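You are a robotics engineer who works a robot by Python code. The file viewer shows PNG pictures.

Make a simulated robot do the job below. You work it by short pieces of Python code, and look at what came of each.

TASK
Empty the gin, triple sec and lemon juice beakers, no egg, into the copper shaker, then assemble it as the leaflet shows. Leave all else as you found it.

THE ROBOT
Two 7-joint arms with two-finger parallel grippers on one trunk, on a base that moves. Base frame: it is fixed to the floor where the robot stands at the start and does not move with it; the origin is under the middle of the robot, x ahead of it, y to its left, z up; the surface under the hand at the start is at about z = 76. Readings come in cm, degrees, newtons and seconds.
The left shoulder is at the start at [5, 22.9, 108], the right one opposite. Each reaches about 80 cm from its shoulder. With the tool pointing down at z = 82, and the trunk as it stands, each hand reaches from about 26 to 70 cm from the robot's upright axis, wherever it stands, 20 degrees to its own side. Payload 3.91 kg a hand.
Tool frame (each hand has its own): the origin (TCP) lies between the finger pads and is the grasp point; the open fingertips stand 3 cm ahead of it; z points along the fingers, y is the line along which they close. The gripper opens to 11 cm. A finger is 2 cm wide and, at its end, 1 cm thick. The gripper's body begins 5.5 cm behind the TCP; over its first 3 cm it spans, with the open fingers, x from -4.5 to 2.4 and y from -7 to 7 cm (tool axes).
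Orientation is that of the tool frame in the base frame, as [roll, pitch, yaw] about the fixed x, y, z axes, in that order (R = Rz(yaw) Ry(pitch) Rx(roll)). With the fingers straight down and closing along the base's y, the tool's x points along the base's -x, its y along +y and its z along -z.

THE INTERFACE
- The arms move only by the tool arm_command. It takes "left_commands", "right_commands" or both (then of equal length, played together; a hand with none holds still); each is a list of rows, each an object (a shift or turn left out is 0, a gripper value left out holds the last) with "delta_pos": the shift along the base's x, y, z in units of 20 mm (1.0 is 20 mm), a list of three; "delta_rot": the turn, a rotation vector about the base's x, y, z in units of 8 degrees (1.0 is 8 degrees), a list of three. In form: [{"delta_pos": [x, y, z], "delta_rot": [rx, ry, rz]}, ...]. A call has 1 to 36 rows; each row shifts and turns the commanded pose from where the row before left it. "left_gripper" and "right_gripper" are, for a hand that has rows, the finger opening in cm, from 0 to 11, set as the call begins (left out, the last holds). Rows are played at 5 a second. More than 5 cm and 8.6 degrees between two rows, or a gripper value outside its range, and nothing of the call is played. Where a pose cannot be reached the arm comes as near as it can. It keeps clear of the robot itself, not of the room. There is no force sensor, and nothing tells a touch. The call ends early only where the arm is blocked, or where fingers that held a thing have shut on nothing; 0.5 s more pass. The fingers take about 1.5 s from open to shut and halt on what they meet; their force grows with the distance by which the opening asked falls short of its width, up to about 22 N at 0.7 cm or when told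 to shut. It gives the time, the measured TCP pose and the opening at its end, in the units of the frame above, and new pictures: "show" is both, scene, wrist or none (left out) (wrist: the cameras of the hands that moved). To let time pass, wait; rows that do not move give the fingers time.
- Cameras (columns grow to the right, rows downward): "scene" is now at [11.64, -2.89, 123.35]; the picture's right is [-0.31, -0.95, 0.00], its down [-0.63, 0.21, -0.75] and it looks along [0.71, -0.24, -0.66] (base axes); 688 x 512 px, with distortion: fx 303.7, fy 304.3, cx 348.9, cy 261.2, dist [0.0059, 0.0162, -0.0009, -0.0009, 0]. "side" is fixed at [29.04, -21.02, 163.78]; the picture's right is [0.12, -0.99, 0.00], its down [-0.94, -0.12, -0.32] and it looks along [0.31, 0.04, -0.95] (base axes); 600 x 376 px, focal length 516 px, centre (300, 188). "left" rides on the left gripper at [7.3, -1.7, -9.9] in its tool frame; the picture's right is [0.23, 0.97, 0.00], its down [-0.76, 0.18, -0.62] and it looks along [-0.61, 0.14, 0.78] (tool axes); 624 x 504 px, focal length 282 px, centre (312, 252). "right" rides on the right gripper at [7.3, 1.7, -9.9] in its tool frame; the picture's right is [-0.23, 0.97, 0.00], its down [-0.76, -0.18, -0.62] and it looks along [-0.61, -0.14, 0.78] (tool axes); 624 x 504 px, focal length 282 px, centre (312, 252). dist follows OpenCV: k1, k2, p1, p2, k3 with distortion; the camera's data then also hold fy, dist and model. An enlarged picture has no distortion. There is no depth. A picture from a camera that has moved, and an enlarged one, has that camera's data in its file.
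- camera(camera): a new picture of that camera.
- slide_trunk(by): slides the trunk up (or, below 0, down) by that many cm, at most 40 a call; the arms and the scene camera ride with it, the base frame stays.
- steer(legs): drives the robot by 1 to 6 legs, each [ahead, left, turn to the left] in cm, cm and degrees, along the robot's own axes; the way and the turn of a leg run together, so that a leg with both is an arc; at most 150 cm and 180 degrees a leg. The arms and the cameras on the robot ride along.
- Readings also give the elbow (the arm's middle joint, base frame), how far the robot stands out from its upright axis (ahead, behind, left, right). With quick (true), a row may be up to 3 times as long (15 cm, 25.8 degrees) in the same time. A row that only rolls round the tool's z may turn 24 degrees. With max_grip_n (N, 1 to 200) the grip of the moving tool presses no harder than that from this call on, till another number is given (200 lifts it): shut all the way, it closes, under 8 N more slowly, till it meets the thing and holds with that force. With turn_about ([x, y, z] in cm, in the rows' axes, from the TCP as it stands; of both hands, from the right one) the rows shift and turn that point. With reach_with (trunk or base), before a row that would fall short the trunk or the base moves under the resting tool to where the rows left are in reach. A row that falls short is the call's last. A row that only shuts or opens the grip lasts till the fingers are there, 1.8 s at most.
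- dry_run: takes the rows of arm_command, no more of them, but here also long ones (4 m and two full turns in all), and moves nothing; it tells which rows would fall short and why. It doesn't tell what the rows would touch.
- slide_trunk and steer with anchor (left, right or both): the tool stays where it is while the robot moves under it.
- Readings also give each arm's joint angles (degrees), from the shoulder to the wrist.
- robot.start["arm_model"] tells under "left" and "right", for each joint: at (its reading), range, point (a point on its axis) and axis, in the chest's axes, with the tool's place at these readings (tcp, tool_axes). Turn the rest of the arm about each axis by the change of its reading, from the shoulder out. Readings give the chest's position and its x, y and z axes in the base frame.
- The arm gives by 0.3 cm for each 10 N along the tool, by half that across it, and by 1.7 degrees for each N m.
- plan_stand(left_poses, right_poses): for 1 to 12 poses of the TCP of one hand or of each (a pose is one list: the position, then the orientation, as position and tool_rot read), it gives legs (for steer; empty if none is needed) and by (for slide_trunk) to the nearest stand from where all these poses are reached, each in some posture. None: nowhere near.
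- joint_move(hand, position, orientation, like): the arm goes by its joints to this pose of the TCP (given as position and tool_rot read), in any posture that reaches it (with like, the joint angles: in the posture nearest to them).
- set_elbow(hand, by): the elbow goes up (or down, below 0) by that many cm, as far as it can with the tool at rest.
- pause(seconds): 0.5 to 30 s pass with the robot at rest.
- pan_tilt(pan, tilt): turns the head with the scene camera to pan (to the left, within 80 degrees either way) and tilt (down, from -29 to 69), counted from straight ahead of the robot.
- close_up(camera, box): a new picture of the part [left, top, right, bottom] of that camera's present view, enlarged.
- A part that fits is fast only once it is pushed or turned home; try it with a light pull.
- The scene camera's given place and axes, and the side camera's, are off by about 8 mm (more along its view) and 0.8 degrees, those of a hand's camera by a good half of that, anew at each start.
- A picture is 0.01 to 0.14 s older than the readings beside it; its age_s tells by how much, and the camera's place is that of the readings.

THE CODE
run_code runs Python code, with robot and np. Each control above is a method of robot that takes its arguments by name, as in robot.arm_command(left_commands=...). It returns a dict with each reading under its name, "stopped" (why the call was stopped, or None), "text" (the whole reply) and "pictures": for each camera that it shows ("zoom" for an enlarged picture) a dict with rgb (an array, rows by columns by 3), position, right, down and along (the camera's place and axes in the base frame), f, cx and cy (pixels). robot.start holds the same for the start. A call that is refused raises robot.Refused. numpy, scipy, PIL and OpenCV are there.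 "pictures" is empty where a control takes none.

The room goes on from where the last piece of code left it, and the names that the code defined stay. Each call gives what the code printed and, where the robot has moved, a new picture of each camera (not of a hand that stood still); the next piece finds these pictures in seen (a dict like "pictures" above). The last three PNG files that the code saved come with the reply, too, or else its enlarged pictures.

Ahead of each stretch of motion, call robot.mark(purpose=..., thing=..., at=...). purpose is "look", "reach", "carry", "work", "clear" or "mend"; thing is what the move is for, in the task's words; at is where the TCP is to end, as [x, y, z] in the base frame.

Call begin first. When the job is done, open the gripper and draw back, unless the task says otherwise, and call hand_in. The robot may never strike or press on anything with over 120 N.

Request:
begin()

```text
The code runs in /workdir/runs/start0.
time_s: 0.0
left_position: [47.75, 5.09, 99.52]
left_tool_rot: [-180.0, 0.0, -179.9]
left_grip_width: 11.03
left_joint angles: [103.4, 19.9, -89.6, 85.5, -77.8, 95.9, -113.7]
left_elbow: [34.08, 31.64, 115.18]
right_position: [34.53, -35.95, 97.86]
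right_tool_rot: [-180.0, -0.1, -179.9]
right_grip_width: 11.0
right_joint angles: [-9.4, 112.0, 15.3, 121.1, 111.3, -83.2, 34.5]
right_elbow: [8.88, -51.38, 119.67]
trunk travel left (down, up): [-30.0, 20.3]
robot x, y, heading: [0.03, -0.06, -0.1]
stands out: [52.3, 29.5, 37.5, 58.7]
chest position: [-0.01, -0.04, 108.01]
chest axes: [[1.0, 0.0, 0.0], [0.0, 1.0, 0.0], [0.0, 0.0, 1.0]]
head pan, tilt: [-18.3, 41.6]
at 0 s; pictures: scene, right, left, side
```

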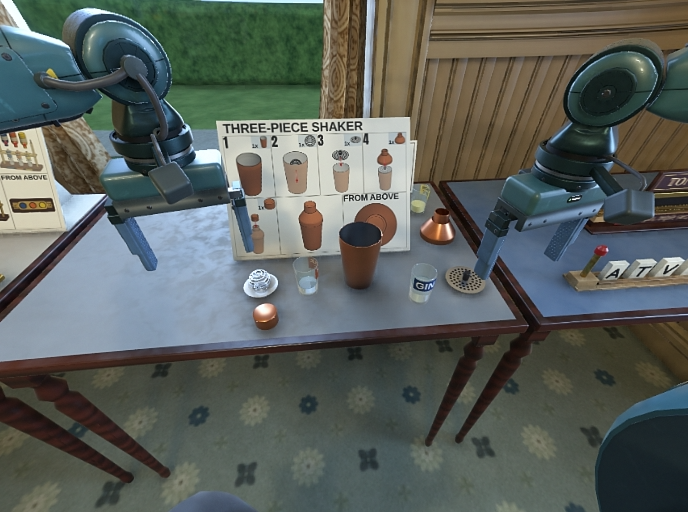

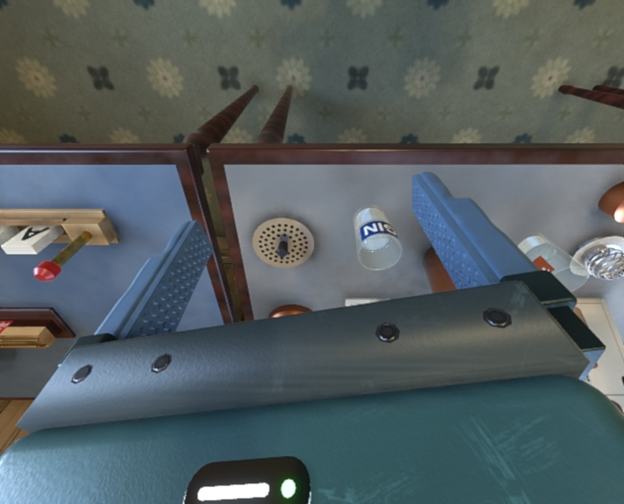

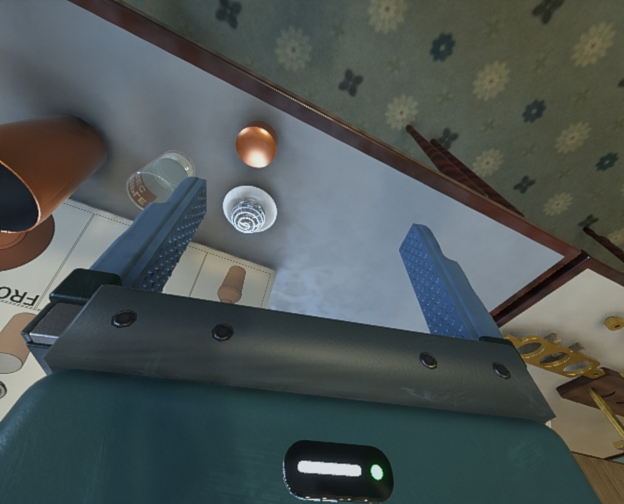

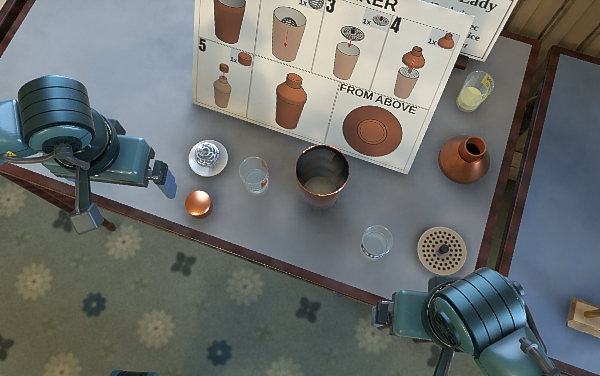

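```python
from PIL import Image
import json
def save(p,name): Image.fromarray(p['rgb']).save(name)
def zoom(cam,box,name):
    r=robot.close_up(camera=cam,box=box); p=r['pictures']['zoom']; save(p,name); return p
z1=zoom('scene',[205,105,435,275],'z1.png')
z2=zoom('scene',[380,120,520,315],'z2.png')
z3=zoom('side',[400,0,560,200],'z3.png')
print(robot.start.keys())
print(robot.start['arm_model'])
for k,v in robot.start['pictures'].items(): print(k,{a:b for a,b in v.items() if a!='rgb'})
print({a:b for a,b in z1.items() if a!='rgb'},z1['rgb'].shape)
```

```text
dict_keys(['stopped', 'text', 'time_s', 'left_position', 'left_tool_rot', 'left_grip_width', 'left_joint angles', 'left_elbow', 'right_position', 'right_tool_rot', 'right_grip_width', 'right_joint angles', 'right_elbow', 'trunk travel left (down, up)', 'robot x, y, heading', 'stands out', 'chest position', 'chest axes', 'head pan, tilt', 'pictures', 'arm_model'])
{'left': {'at': [103.4, 19.92, -89.56, 85.5, -77.78, 95.93, -113.73], 'range': [[-66.0, 170.0], [-23.0, 147.0], [-147.0, 147.0], [2.0, 144.0], [-164.0, 164.0], [-115.0, 115.0], [-172.0, 172.0]], 'point': [[5.0, 16.46, 0.0], [5.0, 22.9, 0.0], [13.51, 26.07, 2.03], [34.01, 31.58, 6.93], [39.63, 23.66, 8.34], [47.79, 5.09, 10.45], [47.79, 5.09, 4.95]], 'axis': [[0.0, -1.0, 0.0], [-0.2318, 0.0, 0.9728], [-0.9146, -0.3406, -0.2179], [0.2343, -0.0073, -0.9721], [-0.4002, 0.9106, -0.1033], [0.9155, 0.4024, 0.0], [0.0, 0.0, 1.0]], 'slides': [False, False, False, False, False, False, False], 'tcp': [47.79, 5.09, -8.55], 'tool_axes': [[-1.0, 0.0, 0.0], [0.0, 1.0, 0.0], [0.0, 0.0, -1.0]]}, 'right': {'at': [-9.36, 111.99, 15.31, 121.08, 111.28, -83.21, 34.51], 'range': [[-66.0, 170.0], [-23.0, 147.0], [-147.0, 147.0], [2.0, 144.0], [-164.0, 164.0], [-115.0, 115.0], [-172.0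, 172.0]], 'point': [[5.0, -16.46, 0.0], [5.0, -22.9, 0.0], [5.57, -31.52, 3.44], [8.87, -51.45, 11.62], [17.85, -47.53, 11.21], [34.53, -36.03, 8.8], [34.53, -36.03, 3.3]], 'axis': [[0.0, -1.0, 0.0], [-0.9867, 0.0, 0.1627], [0.0609, -0.9273, 0.3694], [-0.1151, 0.3611, 0.9254], [0.8177, 0.5633, -0.1181], [0.5673, -0.8235, -0.0003], [-0.0001, 0.0003, -1.0]], 'slides': [False, False, False, False, False, False, False], 'tcp': [34.53, -36.03, -10.2], 'tool_axes': [[-1.0, -0.0009, 0.0001], [-0.0009, 1.0, 0.0003], [-0.0001, 0.0003, -1.0]]}}
scene {'position': array([ 11.64,  -2.89, 123.35]), 'right': array([-0.3146, -0.9492,  0.    ]), 'down': array([-0.6306,  0.209 , -0.7475]), 'along': array([ 0.7095, -0.2352, -0.6643]), 'f': 303.7, 'cx': 348.9, 'cy': 261.2, 'fy': 304.3, 'dist': array([ 0.0059,  0.0162, -0.0009, -0.0009,  0.    ]), 'model': 'radial', 'age_s': 0.03}
right {'position': array([ 27.14, -34.27, 107.71]), 'right': array([2.266e-01, 9.740e-01, 1.000e-04]), 'down': array([ 0.7624, -0.1773,  0.6224]), 'along': array([ 0.6061, -0.1409, -0.7828]), 'f': 282.5, 'cx': 312.0, 'cy': 252.0, 'age_s': 0.018}
left {'position': array([ 40.54,   3.4 , 109.44]), 'right': array([-2.267e-01,  9.739e-01, -8.000e-04]), 'down': array([0.7613, 0.1778, 0.6235]), 'along': array([ 0.6074,  0.1408, -0.7818]), 'f': 282.5, 'cx': 312.0, 'cy': 252.0, 'age_s': 0.025}
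side {'position': array([ 29.04, -21.02, 163.78]), 'right': array([ 0.125 , -0.9922,  0.    ]), 'down': array([-0.9412, -0.1186, -0.3164]), 'along': array([ 0.3139,  0.0396, -0.9486]), 'f': 516.5, 'cx': 300.0, 'cy': 188.0, 'age_s': 0.116}
{'position': array([ 11.64,  -2.89, 123.35]), 'right': array([-0.3146, -0.9492,  0.    ]), 'down': array([-0.6306,  0.209 , -0.7475]), 'along': array([ 0.7095, -0.2352, -0.6643]), 'f': 910.5, 'cx': 429.7, 'cy': 466.8, 'age_s': 0.03} (510, 688, 3)
at 0 s; pictures: z1.png, z2.png, z3.png
```

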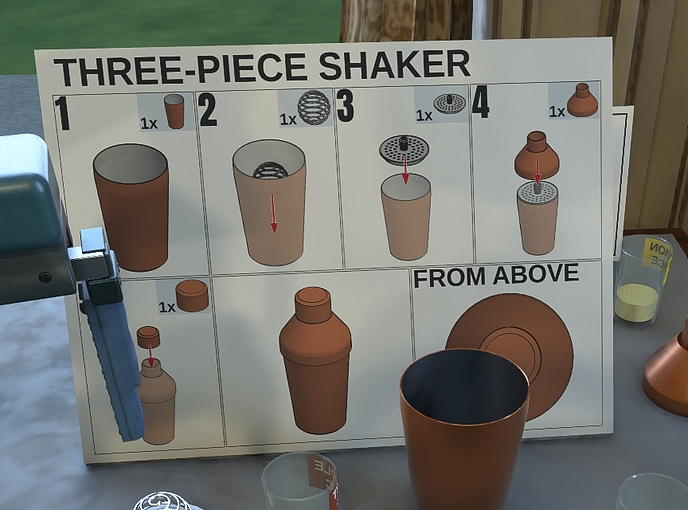

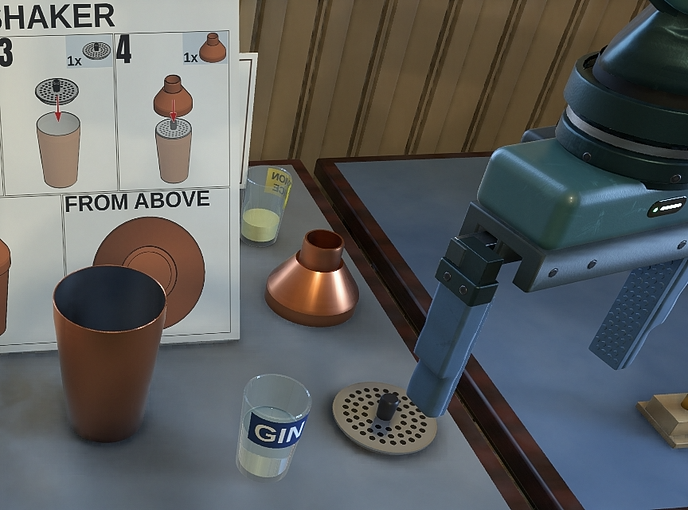

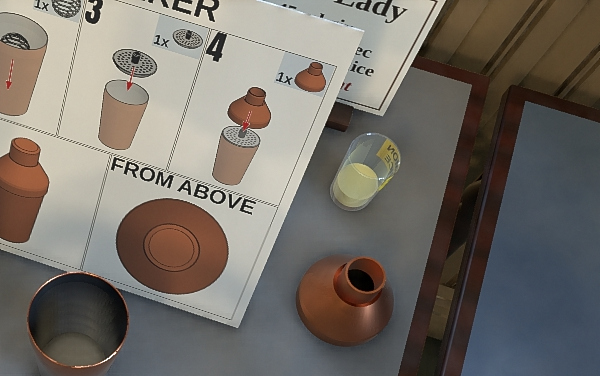

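```python
za=zoom('scene',[235,240,335,335],'z1.png')
zb=zoom('side',[175,125,290,230],'z2.png')
zc=zoom('side',[420,0,530,125],'z3.png')
```

```text
at 0 s; pictures: z1.png, z2.png, z3.png
```

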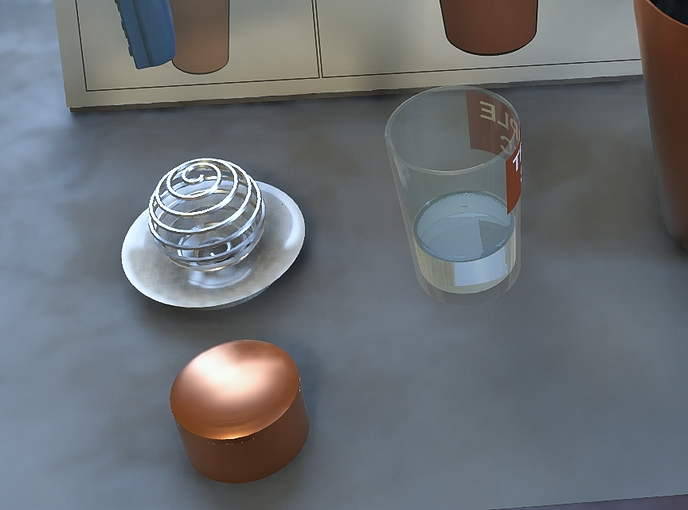

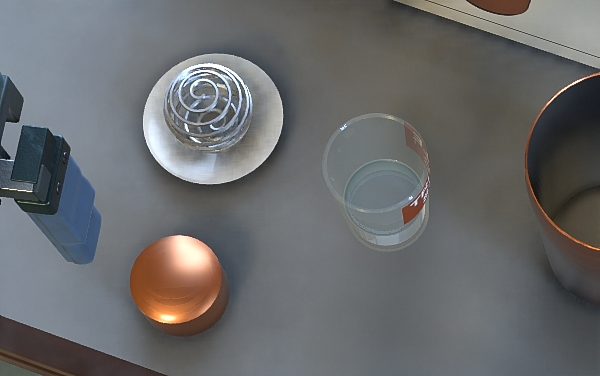

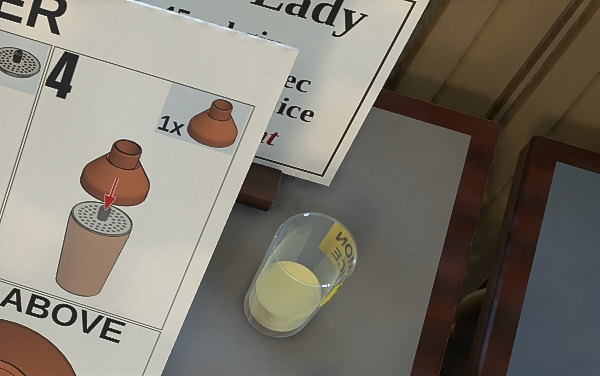

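```python
zd=zoom('scene',[325,205,445,310],'z4.png')
ze=zoom('side',[280,130,410,275],'z5.png')
zf=zoom('side',[400,120,510,290],'z6.png')
```

```text
at 0 s; pictures: z4.png, z5.png, z6.png
```

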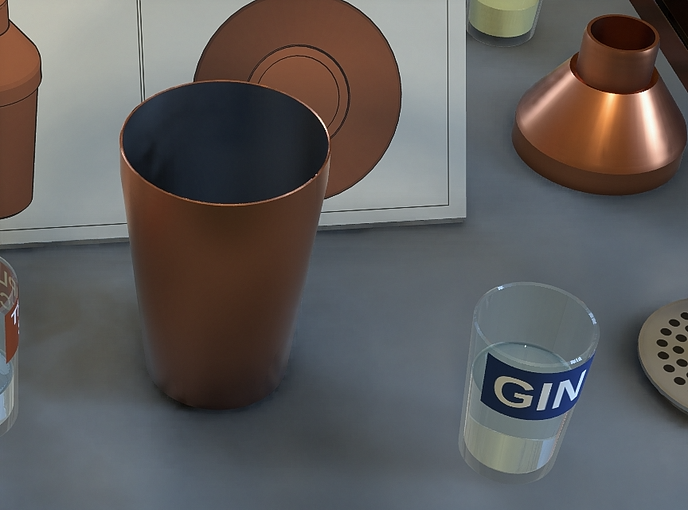

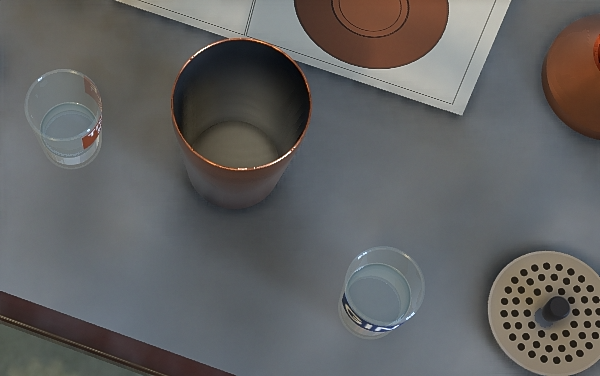

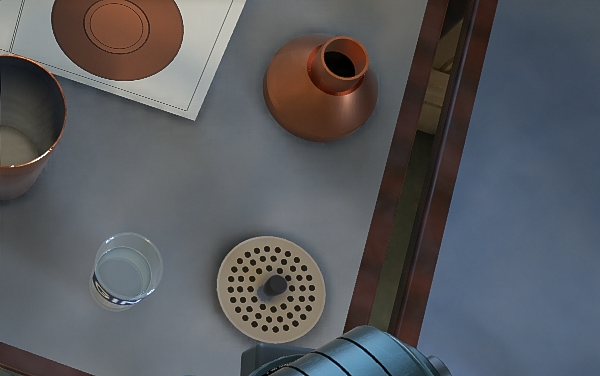

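```python
zg=zoom('scene',[390,170,480,255],'z7.png')
zh=zoom('scene',[400,245,500,315],'z8.png')
zi=zoom('right',[235,190,415,290],'z9.png')
```

```text
at 0 s; pictures: z7.png, z8.png, z9.png
```

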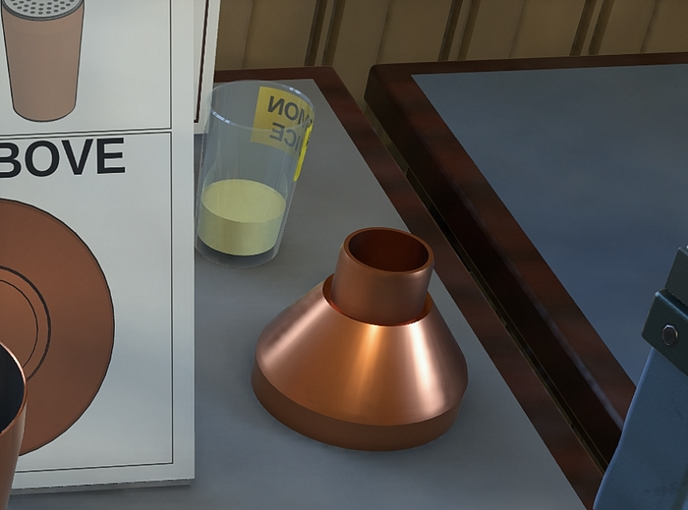

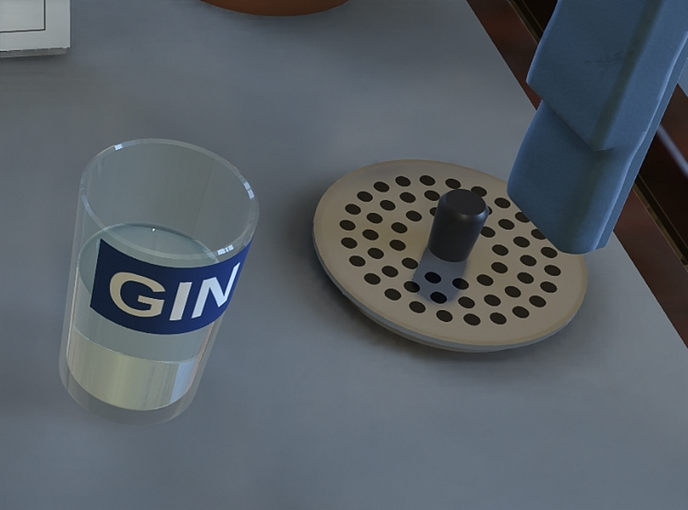

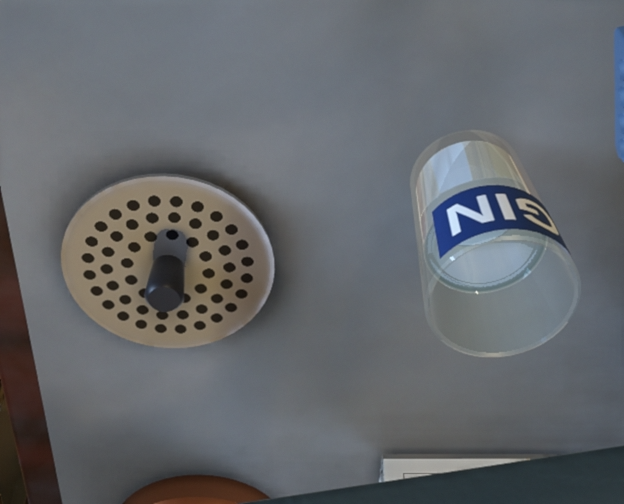

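```python
import cv2
from scipy.spatial.transform import Rotation as Rot
from scipy.optimize import least_squares
def ray(p,uv):
    u,v=uv
    if 'dist' in p:
        K=np.array([[p['f'],0,p['cx']],[0,p['fy'],p['cy']],[0,0,1]])
        x,y=cv2.undistortPoints(np.array([[[u,v]]],float),K,np.array(p['dist']))[0,0]
    else: x,y=(u-p['cx'])/p['f'],(v-p['cy'])/p['f']
    d=x*np.array(p['right'])+y*np.array(p['down'])+np.array(p['along'])
    return np.array(p['position'],float),d/np.linalg.norm(d)
def atz(p,uv,z):
    o,d=ray(p,uv); return o+d*(z-o[2])/d[2]
def tri(*obs):
    A=np.zeros((3,3));b=np.zeros(3);R=[]
    for p,uv in obs:
        o,d=ray(p,uv);M=np.eye(3)-np.outer(d,d);A+=M;b+=M@o;R.append((o,M))
    X=np.linalg.solve(A,b)
    return X.round(2),[round(float(np.linalg.norm(M@(X-o))),2) for o,M in R]
def proj(p,X):
    X=np.atleast_2d(X)-p['position']
    x,y,z=X@p['right'],X@p['down'],X@p['along']
    x=x/z;y=y/z
    if 'dist' in p:
        k1,k2,p1,p2,k3=p['dist'];r2=x*x+y*y;s=1+k1*r2+k2*r2*r2
        x,y=x*s+2*p1*x*y+p2*(r2+2*x*x),y*s+p1*(r2+2*y*y)+2*p2*x*y
    return np.stack([p['cx']+p['f']*x,p['cy']+p.get('fy',p['f'])*y],1)
print('tin rim',tri((zd,(225,141)),(ze,(241,104))))
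print('gin rim',tri((zh,(168,198)),(ze,(384,285)),(zi,(502,296))))
print('ts rim',tri((za,(454,130)),(zb,(376,163))))
print('lemon rim',tri((zg,(262,104)),(zc,(315,250))))
print('cap top',tri((za,(236,388)),(zb,(176,279))))
print('ball',tri((za,(207,214)),(zb,(208,107))))
print('knob',tri((zh,(464,201)),(zf,(277,284)),(zi,(163,296))))
print('neck',tri((zg,(388,250)),(zf,(344,58))))
S=robot.start['pictures']
print('leaf BR',tri((zd,(466,219)),(ze,(461,114))))
print('leaf TR',tri((z1,(612,37)),(zc,(297,50))))
print('leaf BL',tri((za,(67,108)),(S['side'],(192,102))))
print('card BR',tri((z1,(620,262)),(zc,(328,186))))
zj=zoom('left',[115,110,295,245],'z1.png')
zk=zoom('left',[0,100,200,270],'z2.png')
zl=zoom('right',[490,170,624,310],'z3.png')
```

```text
tin rim (array([ 58.11, -20.87,  86.45]), [0.08, 0.08])
gin rim (array([ 49.04, -31.19,  81.43]), [0.29, 0.01, 0.29])
ts rim (array([58.61, -9.19, 81.09]), [0.16, 0.16])
lemon rim (array([ 80.14, -47.37,  81.33]), [0.08, 0.08])
cap top (array([53.24,  0.62, 75.61]), [0.25, 0.25])
ball (array([62.38,  0.63, 76.  ]), [0.26, 0.26])
knob (array([ 50.26, -43.7 ,  76.34]), [0.21, 0.31, 0.43])
neck (array([ 67.9 , -46.91,  80.68]), [0.1, 0.1])
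leaf BR (array([ 64.06, -36.76,  73.5 ]), [0.12, 0.12])
leaf TR (array([ 78.51, -39.95, 101.3 ]), [0.04, 0.04])
leaf BL (array([73.82,  6.13, 73.71]), [0.31, 0.31])
card BR (array([ 89.46, -50.41,  74.23]), [0.07, 0.07])
at 0 s; pictures: z1.png, z2.png, z3.png
```

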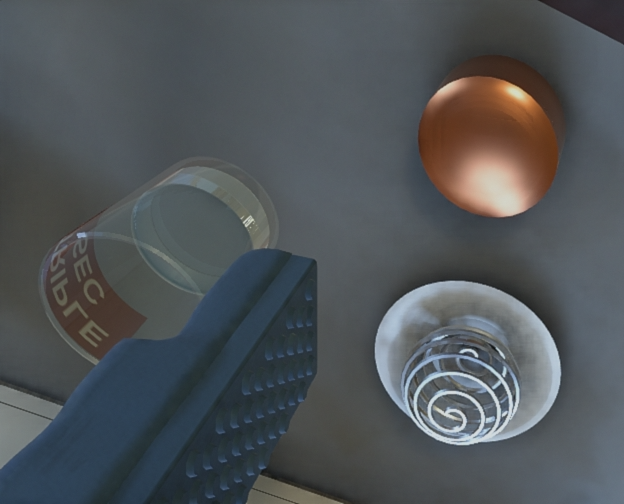

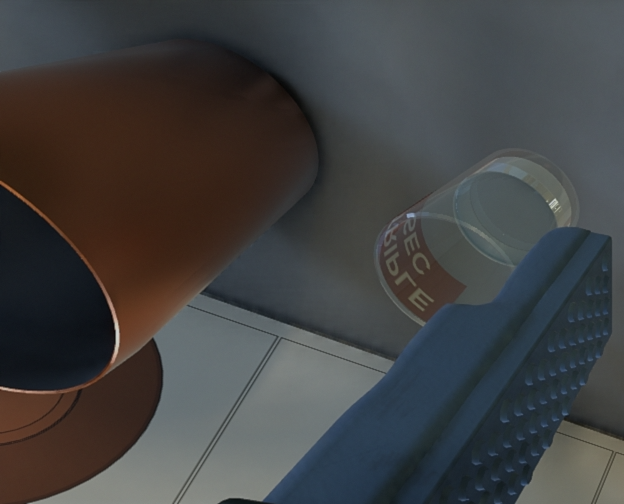

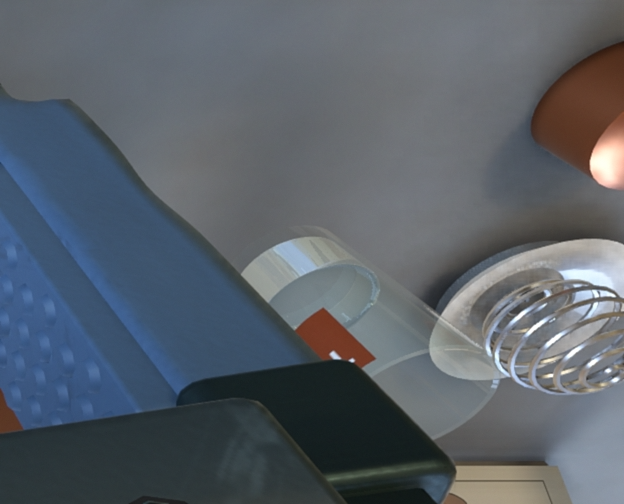

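```python
f1=zoom('right',[160,195,240,275],'z1.png')
f2=zoom('right',[395,155,475,235],'z2.png')
f3=zoom('left',[150,160,230,240],'z3.png')
f4=zoom('left',[385,205,465,285],'z4.png')
Image.fromarray(np.vstack([np.hstack([f1['rgb'],f2['rgb']]),np.hstack([f3['rgb'],f4['rgb']])])).save('m1.png')
g1=zoom('scene',[115,225,185,280],'z1.png')
g2=zoom('scene',[212,210,282,265],'z1.png')
g3=zoom('scene',[450,235,520,290],'z1.png')
g4=zoom('scene',[470,290,560,350],'z1.png')
Image.fromarray(np.vstack([np.hstack([g1['rgb'],g2['rgb']]),np.hstack([g3['rgb'],g4['rgb']])])).save('m2.png')
g5=zoom('side',[130,150,210,205],'m3.png')
import os
for n in ['z1.png','z2.png','z3.png','z4.png']: os.remove(n)
```

```text
at 0 s; pictures: m1.png, m2.png, m3.png
```

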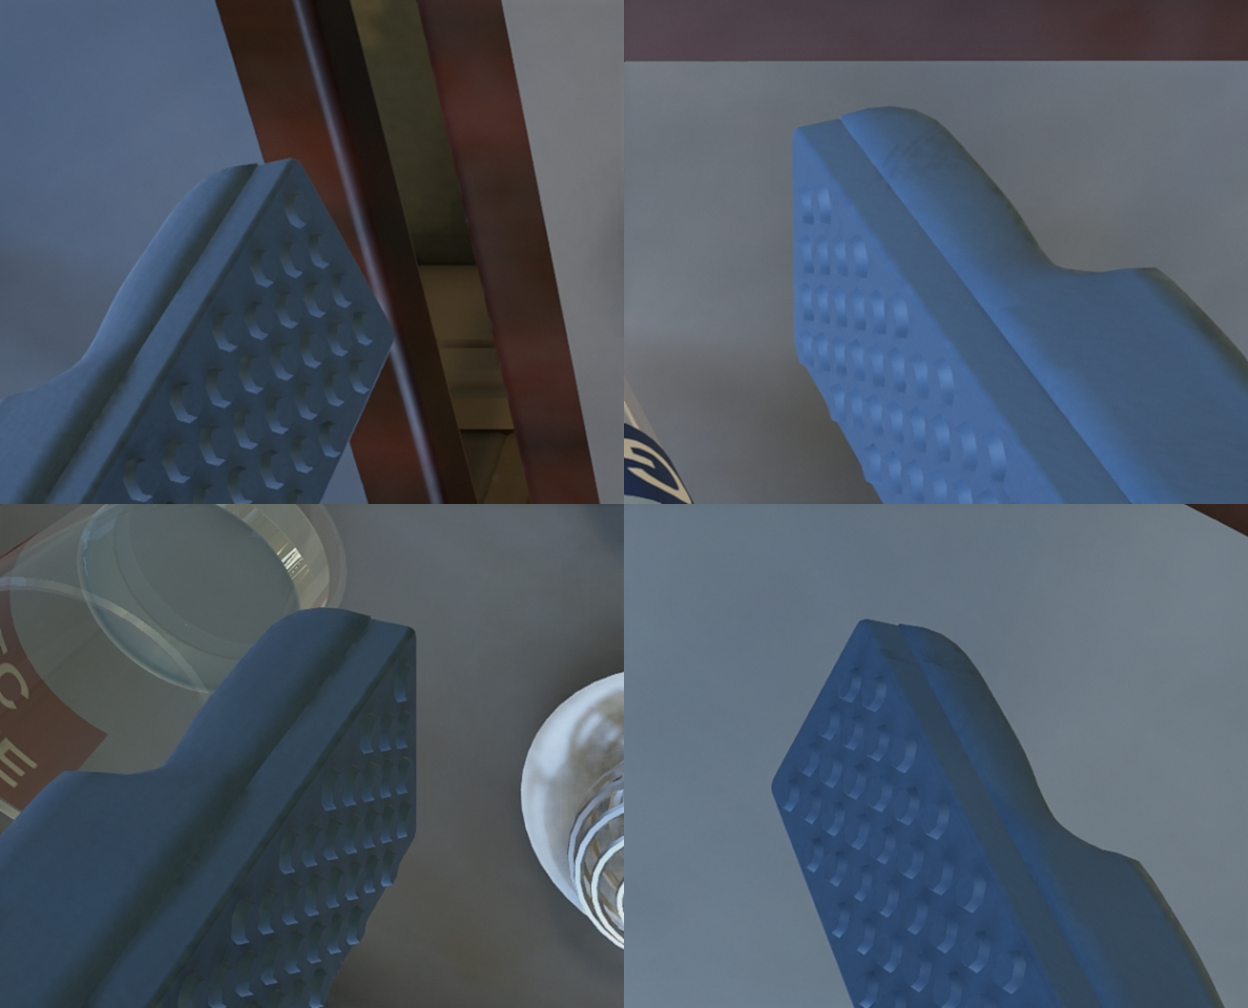

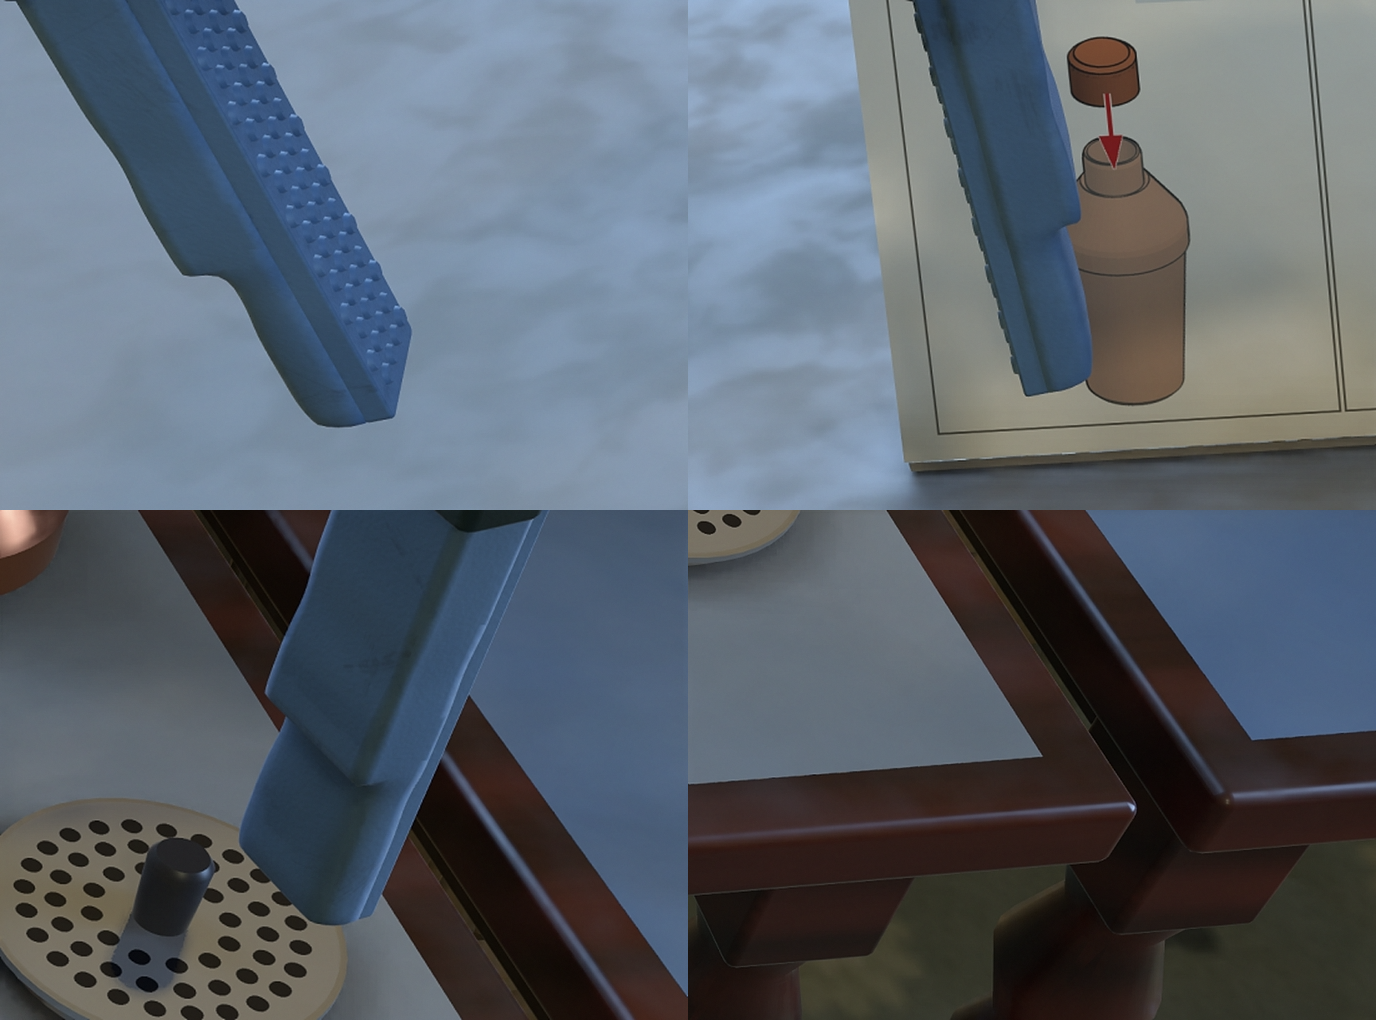

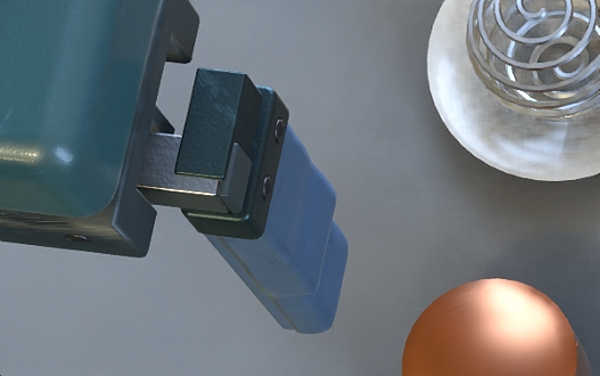

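```python
def rectify(p,z,x0,x1,y0,y1,res):
    xs=np.arange(x1,x0,-res);ys=np.arange(y1,y0,-res)
    X,Y=np.meshgrid(xs,ys,indexing='ij')
    P=np.stack([X.ravel(),Y.ravel(),np.full(X.size,z)],1)
    uv=proj(p,P).reshape(X.shape+(2,)).astype(np.float32)
    ok=(((P-p['position'])@p['along'])>1).reshape(X.shape)
    uv[~ok]=-10
    return cv2.remap(p['rgb'],uv[...,0]-0.5,uv[...,1]-0.5,cv2.INTER_CUBIC)
ims={k:rectify(S[k],0,0,130,-110,90,0.3) for k in S}
Image.fromarray(np.vstack([np.hstack([ims['scene'],ims['side']]),np.hstack([ims['left'],ims['right']])])).save('m1.png')
print(ims['scene'].shape)
for n,p in [('f1',f1),('g1',g1),('g5',g5),('zb',zb)]: print(n,p['f'],p['cx'],p['cy'],p['position'])
st=robot.start
def TR(rd,h): return np.array(rd[h+'_position'],float),Rot.from_euler('xyz',rd[h+'_tool_rot'],degrees=True).as_matrix()
for h,ps in [('right',[f1,f2,g3]),('left',[f3,f4,g1,g2,g5])]:
    t,R=TR(st,h)
    pts=np.array([[sx,sy*5.5,3] for sy in(-1,1) for sx in (1,-1)])@R.T+t
    for p in ps: print(h,proj(p,pts).round(0).tolist())
```

```text
(434, 667, 3)
f1 1779.7 1017.6 359.1 [ 27.14 -34.27 107.71]
g1 2833.9 2184.4 334.4 [ 11.64  -2.89 123.35]
g5 3531.2 1188.7 259.8 [ 29.04 -21.02 163.78]
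zb 1849.7 541.7 225.6 [ 29.04 -21.02 163.78]
right [[357.0, 139.0], [457.0, 323.0], [1704.0, -148.0], [1703.0, 80.0]]
right [[-1123.0, 391.0], [-1024.0, 575.0], [224.0, 104.0], [222.0, 332.0]]
right [[1007.0, 205.0], [907.0, 128.0], [410.0, 362.0], [323.0, 275.0]]
left [[399.0, 46.0], [401.0, 277.0], [1751.0, 334.0], [1651.0, 521.0]]
left [[-1082.0, -237.0], [-1080.0, -6.0], [271.0, 50.0], [170.0, 237.0]]
left [[1284.0, 229.0], [1272.0, 150.0], [477.0, 387.0], [492.0, 298.0]]
left [[391.0, 368.0], [379.0, 290.0], [-412.0, 526.0], [-397.0, 438.0]]
left [[271.0, 368.0], [292.0, 274.0], [-269.0, 303.0], [-244.0, 210.0]]
at 0 s; pictures: m1.png
```

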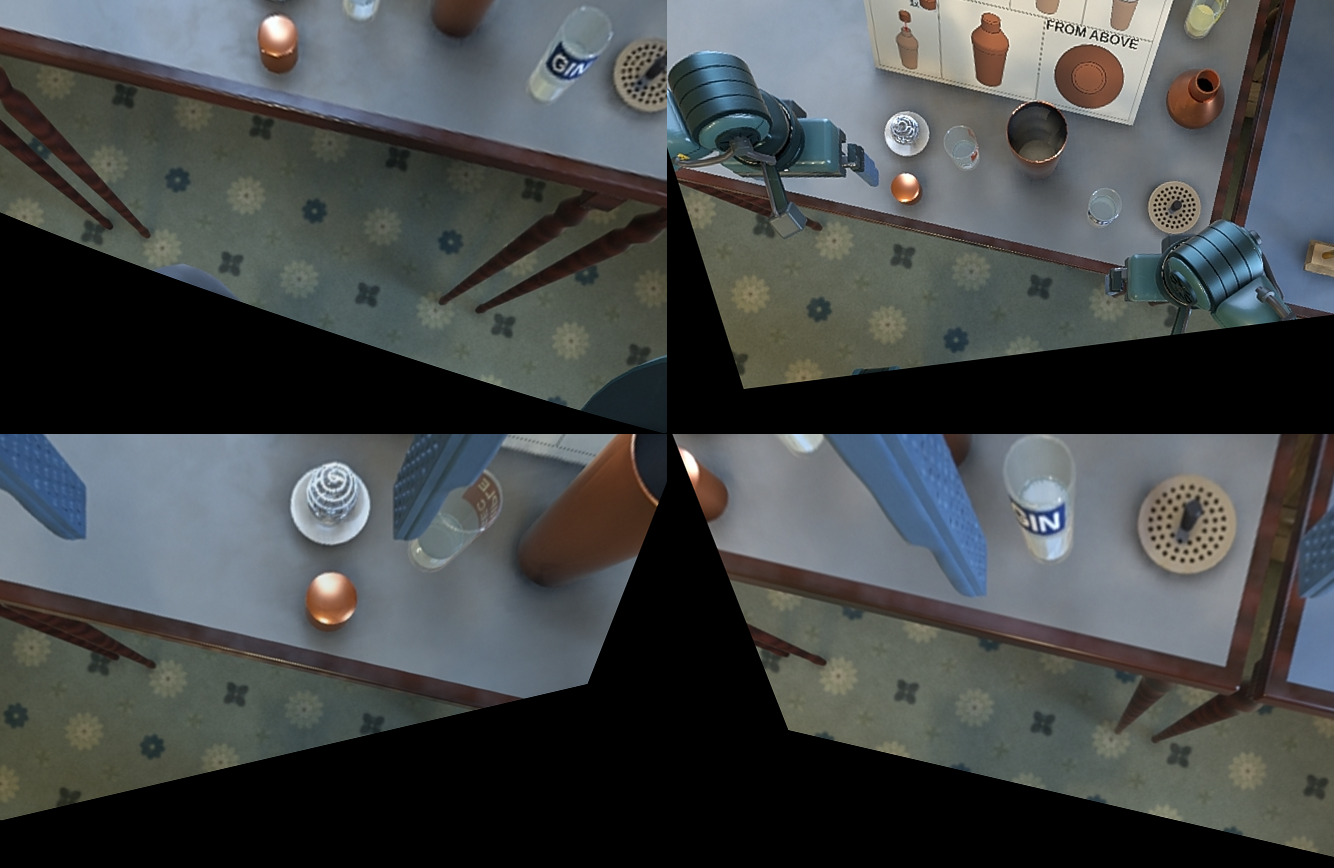

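```python
from scipy import ndimage as ndi
def symc(im,c,r=14):
    g=im.astype(float).mean(2); g=ndi.gaussian_filter(g,0.7)
    yy,xx=np.mgrid[-r:r+1,-r:r+1]; m=xx**2+yy**2<=r*r; xx=xx[m];yy=yy[m]
    A=np.stack([xx,yy],1).astype(float)
    def f(q):
        a=ndi.map_coordinates(g,[q[1]+yy,q[0]+xx],order=1);b=ndi.map_coordinates(g,[q[1]-yy,q[0]-xx],order=1)
        return a-b
    return least_squares(f,c,diff_step=1e-3).x
fl={'scene':[(299,279),(570,340),(109,163),(246,195),(383,226),(230,263),(367,295),(503,325),(177,179),(314,210),(451,242),(534,190)],
'side':[(902-667,256),(971-667,272),(751-667,294),(819-667,309),(887-667,325),(955-667,340),(1039-667,288)],
'left':[(236,694-434),(304,709-434),(152,747-434),(84,731-434),(17,716-434)],
'right':[(906-667,692-434),(975-667,707-434),(1043-667,724-434),(1179-667,755-434),(1247-667,771-434),(1314-667,787-434)]}
floor=[]
B=np.array([[68.3,15.6],[15.6,-68.3]]).T
for k,L in fl.items():
    for c in L:
        q=symc(ims[k],np.array(c,float),r=16)
        ij=np.round(np.linalg.solve(B,q-np.array([235,260])))
        P=np.array([130-q[1]*0.3,90-q[0]*0.3,0])
        floor.append((k,S[k],proj(S[k],P)[0],ij))
        #print(k,c,q.round(1),ij)
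h1=zoom('right',[150,135,250,195],'z1.png')
h2=zoom('side',[500,20,590,76],'z2.png')
h3=zoom('left',[520,215,624,305],'z3.png')
h4=zoom('scene',[0,330,70,400],'z4.png')
h5=zoom('side',[0,130,90,186],'z5.png')
h6=zoom('side',[170,70,260,126],'z6.png')
def mosaic(ps,name,cols=2):
    H=max(p['rgb'].shape[0] for p in ps);W=max(p['rgb'].shape[1] for p in ps)
    rows=(len(ps)+cols-1)//cols
    M=np.zeros((rows*H,cols*W,3),np.uint8)
    for i,p in enumerate(ps):
        a=p['rgb'];M[i//cols*H:i//cols*H+a.shape[0],i%cols*W:i%cols*W+a.shape[1]]=a
    Image.fromarray(M).save(name); print(name,'tile',W,H)
for n in range(1,7): os.remove(f'z{n}.png')
mosaic([h1,h3],'m1.png');mosaic([h2,h5,h6],'m2.png');mosaic([h4],'m3.png',1)
```

```text
m1.png tile 624 504
m2.png tile 600 376
m3.png tile 688 510
at 0 s; pictures: m1.png, m2.png, m3.png
```

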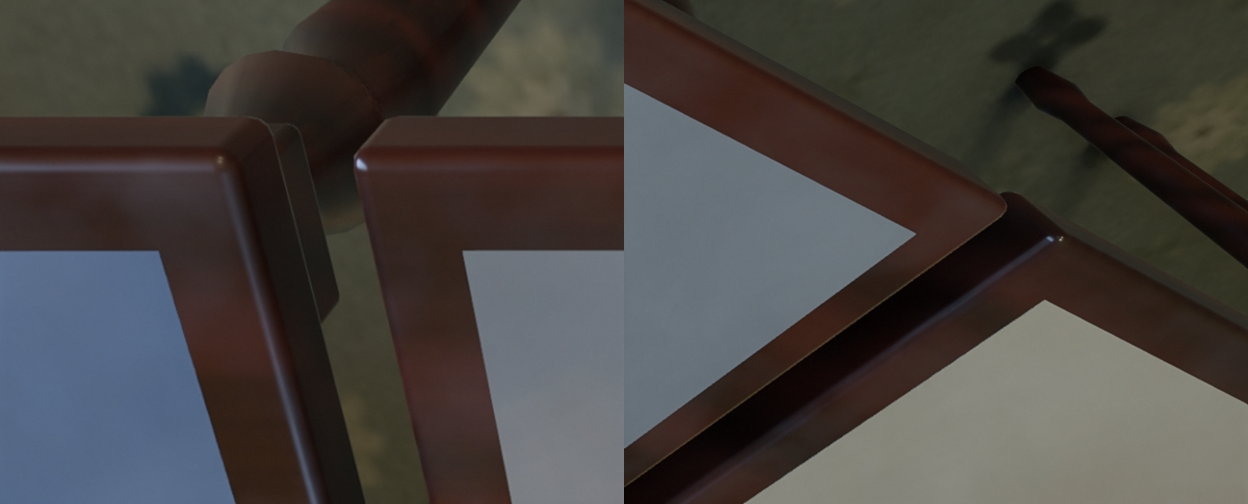

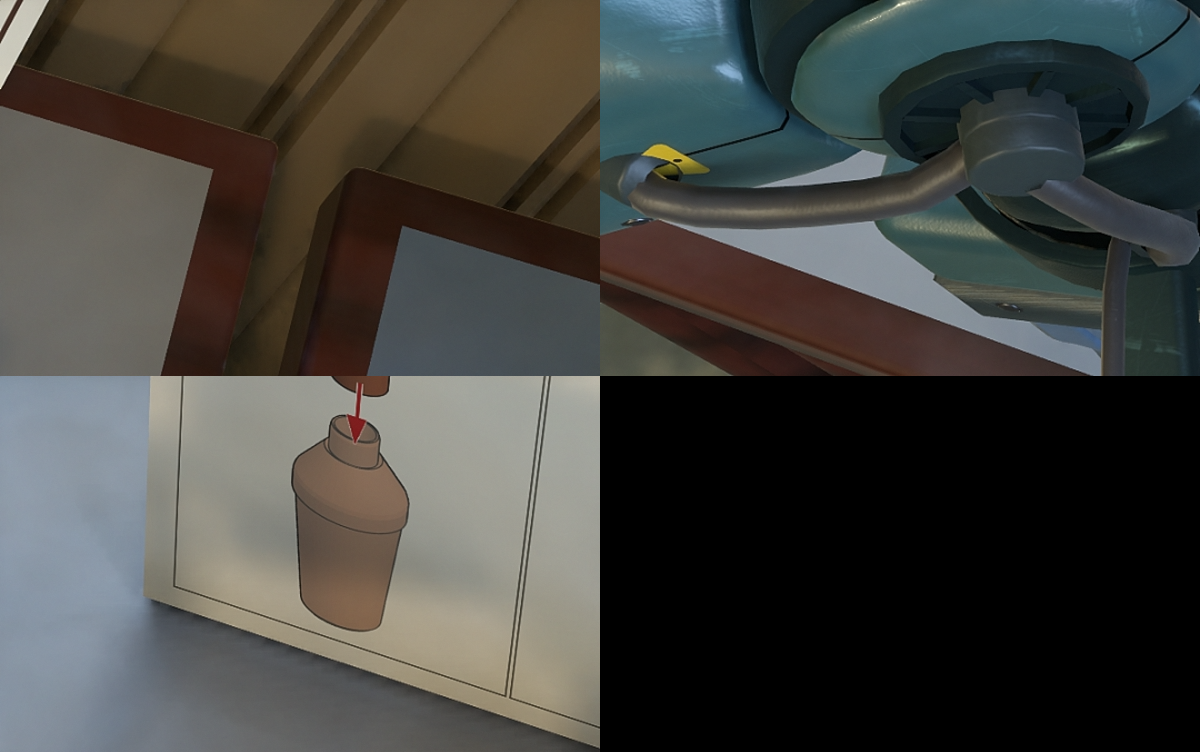

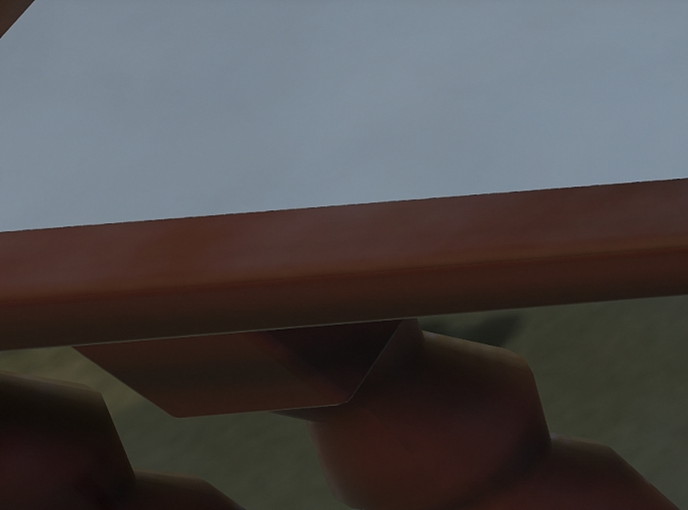

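```python
for n,c in [('za','scene'),('zd','scene'),('zg','scene'),('zh','scene'),('z1','scene'),('z2','scene'),('g1','scene'),('g2','scene'),('g3','scene'),('g4','scene'),('h4','scene'),
  ('z3','side'),('zb','side'),('zc','side'),('ze','side'),('zf','side'),('g5','side'),('h2','side'),('h5','side'),('h6','side'),
  ('zi','right'),('zl','right'),('f1','right'),('f2','right'),('h1','right'),('zj','left'),('zk','left'),('f3','left'),('f4','left'),('h3','left')]:
    globals()[n]['cam']=c
for k in S: S[k]['cam']=k
def zoom(cam,box,name=None):
    r=robot.close_up(camera=cam,box=[int(round(b)) for b in box]); p=r['pictures']['zoom']; p['cam']=cam
    if name: save(p,name)
    return p
PAR={'scene':np.zeros(6),'side':np.zeros(6),'left':np.zeros(6),'right':np.zeros(6),
 'tab':np.array([39,-47,-0.225,52,95,73.3]),'lat':np.array([52,19.5,21.0,0.0]),'fin':np.array([1,0,3.])}
def cor(p,P=None):
    e=(P or PAR)[p['cam']]
    R=np.stack([p['right'],p['down'],p['along']],1); R2=R@Rot.from_rotvec(np.radians(e[3:])).as_matrix()
    q=dict(p);q['position']=p['position']+R@e[:3];q['right'],q['down'],q['along']=R2.T
    return q
pts={'nFL':[(g4,(565,230)),(h1,(159,251))],'nBL':[(h2,(402,226)),(zg,(411,74))],
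 'lBL':[(g2,(250,433)),(h6,(174,210))],'lB2':[(g2,(652,410)),(h6,(506,319))],'lBR':[(zd,(449,205)),(ze,(453,102))],
 'lTR':[(z1,(612,37)),(zc,(297,50))],'knob':[(zh,(464,201)),(zf,(277,284)),(zi,(163,297)),(g3,(182,346))],
 'ball':[(za,(207,214)),(zb,(208,107)),(zj,(461,385))]}
for k,v in pts.items(): PAR['p_'+k]=tri(*v)[0]
circ={
 'tin':[(zd,[(120,145),(225,80),(331,143),(226,206)]),(ze,[(171,104),(243,39),(312,103),(241,170)]),(zk,[(0,179),(120,345),(50,394),(80,258)])],
 'gin':[(zh,[(78,188),(152,139),(259,208),(185,257)]),(ze,[(344,285),(384,246),(425,285)]),(zi,[(495,358),(580,290),(424,305)])],
 'ts':[(za,[(386,138),(462,86),(521,122),(445,173)]),(zb,[(323,163),(378,113),(376,213)]),(zj,[(39,283),(85,232),(70,343)])],
 'lem':[(zg,[(210,98),(252,80),(314,110)]),(zc,[(312,212),(357,250),(275,250)])],
 'neck':[(zg,[(343,246),(382,227),(434,256),(395,274)]),(zf,[(321,58),(344,36),(367,58),(345,80)])],
 'str':[(zh,[(314,225),(408,159),(588,280),(490,346)]),(zf,[(217,286),(268,236),(326,292),(272,344)]),(zi,[(61,258),(170,175),(274,262),(168,348)])],
 'cap':[(za,[(170,403),(228,440),(301,385)]),(zb,[(130,280),(178,236),(175,324),(222,280)]),(zj,[(419,140),(497,217),(559,152),(482,76)])],
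 'dish':[(za,[(121,258),(195,307),(305,228)]),(zb,[(143,120),(215,53),(283,118),(212,184)]),(zj,[(375,345),(455,281),(561,372)])],
}
init={'tin':[58,-21,86.4,4.3],'gin':[49,-31,81.4,2.5],'ts':[58.6,-9,81,2.5],'lem':[80,-47,81,2.5],'neck':[68,-47,80.7,2],'str':[50,-43.7,74,4.2],'cap':[53,.6,75.6,2.3],'dish':[62.4,.6,74.5,3.5]}
for k in circ: PAR['c_'+k]=np.array(init[k],float)
corners=[(g4,(354,247),0,0),(h1,(463,251),0,0),(h2,(213,170),1,0),(zg,(312,79),1,0),(h3,(292,233),0,1)]
front=[(h4,(0,232)),(h4,(688,178)),(g4,(0,273)),(h5,(75,225)),(h5,(485,375)),(ze,(0,291)),(ze,(235,375)),(f2,(0,61)),(f2,(624,61)),(h3,(0,84)),(zj,(540,0)),(zj,(624,44)),(za,(688,495))]
rightE=[(h1,(511,504)),(g4,(199,0)),(h2,(163,376)),(f1,(500,0)),(f1,(600,504)),(zf,(428,0)),(zf,(344,330))]
TL,TRr=TR(st,'left'),TR(st,'right')
fing=[(f1,(296,155),TRr,1,-5.5),(f1,(396,339),TRr,-1,-5.5),(f2,(169,129),TRr,1,5.5),(f2,(171,355),TRr,-1,5.5),
(f3,(416,124),TL,1,-5.5),(f3,(415,336),TL,-1,-5.5),(f4,(238,113),TL,1,5.5),(f4,(146,286),TL,-1,5.5),
(g1,(395,418),TL,1,5.5),(g1,(412,328),TL,-1,5.5),(g2,(336,396),TL,1,-5.5),(g3,(372,406),TRr,1,5.5),(g5,(283,327),TL,1,-5.5)]
def resid(P,verbose=False):
    out={};cache={}
    def C(p):
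        if id(p) not in cache: cache[id(p)]=cor(p,P)
        return cache[id(p)]
    def pe(p,uv,X):
        q=C(p);d=(X-q['position'])@q['along']
        return (proj(q,X)[0]-np.array(uv))*d/q['f']
    out['prior']=np.concatenate([P[k]/np.array([s,s,s*1.5,a,a,a]) for k,s,a in [('scene',.6,.6),('side',.6,.6),('left',.35,.35),('right',.35,.35)]]+[(P['fin']-[1,0,3])/0.05,[P['lat'][3]/0.3]])
    x,y,th,D,W,zt=P['tab'];ex=np.array([np.cos(th),np.sin(th),0]);ey=np.array([-np.sin(th),np.cos(th),0]);c0=np.array([x,y,zt])
    out['corner']=np.concatenate([pe(p,uv,c0+a*D*ex+b*W*ey) for p,uv,a,b in corners])/0.06
    out['edge']=np.array([(atz(C(p),uv,zt)-c0)@ex for p,uv in front]+[(atz(C(p),uv,zt)-c0)@ey for p,uv in rightE])/0.07
    l=P['lat']
    out['floor']=np.concatenate([pe(p,uv,np.array([l[0],l[1],l[3]])-ij[0]*l[2]*ey+ij[1]*l[2]*ex) for k,p,uv,ij in floor])/0.2
    f=P['fin']
    out['fing']=np.concatenate([pe(p,uv,T[0]+T[1]@np.array([sx*f[0],y+np.sign(y)*f[1],f[2]]))/(0.04 if p['cam'] in('left','right') else 0.08) for p,uv,T,sx,y in fing])
    for k,v in pts.items(): out[k]=np.concatenate([pe(p,uv,P['p_'+k]) for p,uv in v])/0.07
    for k,v in circ.items():
        c=P['c_'+k]; out['c'+k]=np.array([np.linalg.norm(atz(C(p),uv,c[2])[:2]-c[:2])-c[3] for p,L in v for uv in L])/0.07
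    if verbose:
        for k,v in out.items(): print(k,np.sqrt((v**2).mean()).round(2),np.abs(v).max().round(2),end=' | ')
    return np.concatenate(list(out.values()))
def solve():
    global PAR
    keys=list(PAR);sz=[len(PAR[k]) for k in keys];off=np.cumsum([0]+sz)
    un=lambda x:{k:x[off[i]:off[i+1]] for i,k in enumerate(keys)}
    r=least_squares(lambda x:resid(un(x)),np.concatenate([PAR[k] for k in keys]).astype(float),loss='soft_l1',max_nfev=30)
    PAR=un(r.x);sd=un(np.sqrt(np.diag(np.linalg.pinv(r.jac.T@r.jac))))
    resid(PAR,True);print()
    for k in keys: print(k,PAR[k].round(2),sd[k].round(2))
np.set_printoptions(suppress=True,linewidth=160)
solve()
```

```text
prior 1.59 6.36 | corner 17.21 44.38 | edge 1.97 4.41 | floor 0.94 2.25 | fing 5.29 15.2 | nFL 5.67 10.72 | nBL 2.22 3.53 | lBL 1.76 2.65 | lB2 1.39 2.02 | lBR 0.91 1.37 | lTR 0.44 0.75 | knob 0.74 1.36 | ball 1.02 2.21 | ctin 0.87 2.49 | cgin 2.25 3.6 | cts 0.83 1.79 | clem 1.38 2.64 | cneck 0.47 0.92 | cstr 1.54 3.74 | ccap 0.65 1.43 | cdish 0.76 1.51 | 
scene [ 0.14  0.14  1.68  0.15  0.2  -0.35] [0.2  0.25 0.41 0.2  0.19 0.12]
side [ 0.25 -0.42  0.51 -0.49 -0.15 -0.18] [0.26 0.33 0.42 0.22 0.16 0.17]
left [ 0.1  -0.64  0.9  -0.17  0.26 -0.41] [0.1  0.1  0.47 0.24 0.17 0.15]
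right [ 0.24 -0.19  0.77  0.39  0.63 -0.03] [0.1  0.1  0.47 0.22 0.21 0.15]
tab [ 37.56 -46.66  -0.22  54.2   96.22  74.54] [0.31 0.19 0.   5.64 0.72 0.53]
lat [52.07 19.45 20.94 -0.74] [0.45 0.31 0.17 1.  ]
fin [ 0.95 -0.32  3.06] [0.04 0.18 0.09]
p_nFL [ 36.97 -54.02  71.7 ] [0.6  1.62 2.26]
p_nBL [ 93.49 -65.61  73.21] [0.76 0.58 0.78]
p_lBL [73.03  4.5  74.76] [0.64 0.24 0.68]
p_lB2 [70.83 -5.46 74.72] [0.51 0.17 0.62]
p_lBR [ 64.23 -35.86  74.52] [0.41 0.21 0.56]
p_lTR [ 78.46 -39.85 100.75] [0.46 0.2  0.46]
p_knob [ 50.04 -43.21  76.67] [0.36 0.2  0.53]
p_ball [61.52 -0.03 76.74] [0.36 0.14 0.53]
c_tin [ 57.71 -20.96  86.66   4.26] [0.34 0.12 0.47 0.04]
c_gin [ 48.74 -30.97  81.79   2.54] [0.33 0.17 0.5  0.05]
c_ts [57.97 -9.53 81.6   2.49] [0.33 0.12 0.5  0.04]
c_lem [ 79.83 -47.14  81.36   2.36] [0.5  0.25 0.53 0.07]
c_neck [ 67.55 -46.58  80.86   1.84] [0.41 0.21 0.51 0.03]
c_str [ 49.95 -43.25  74.72   4.29] [0.35 0.19 0.52 0.04]
c_cap [52.5  -0.06 76.44  2.24] [0.31 0.12 0.54 0.03]
c_dish [61.57 -0.02 75.16  3.59] [0.35 0.14 0.53 0.03]
at 0 s; pictures: none, as the robot has not moved
```

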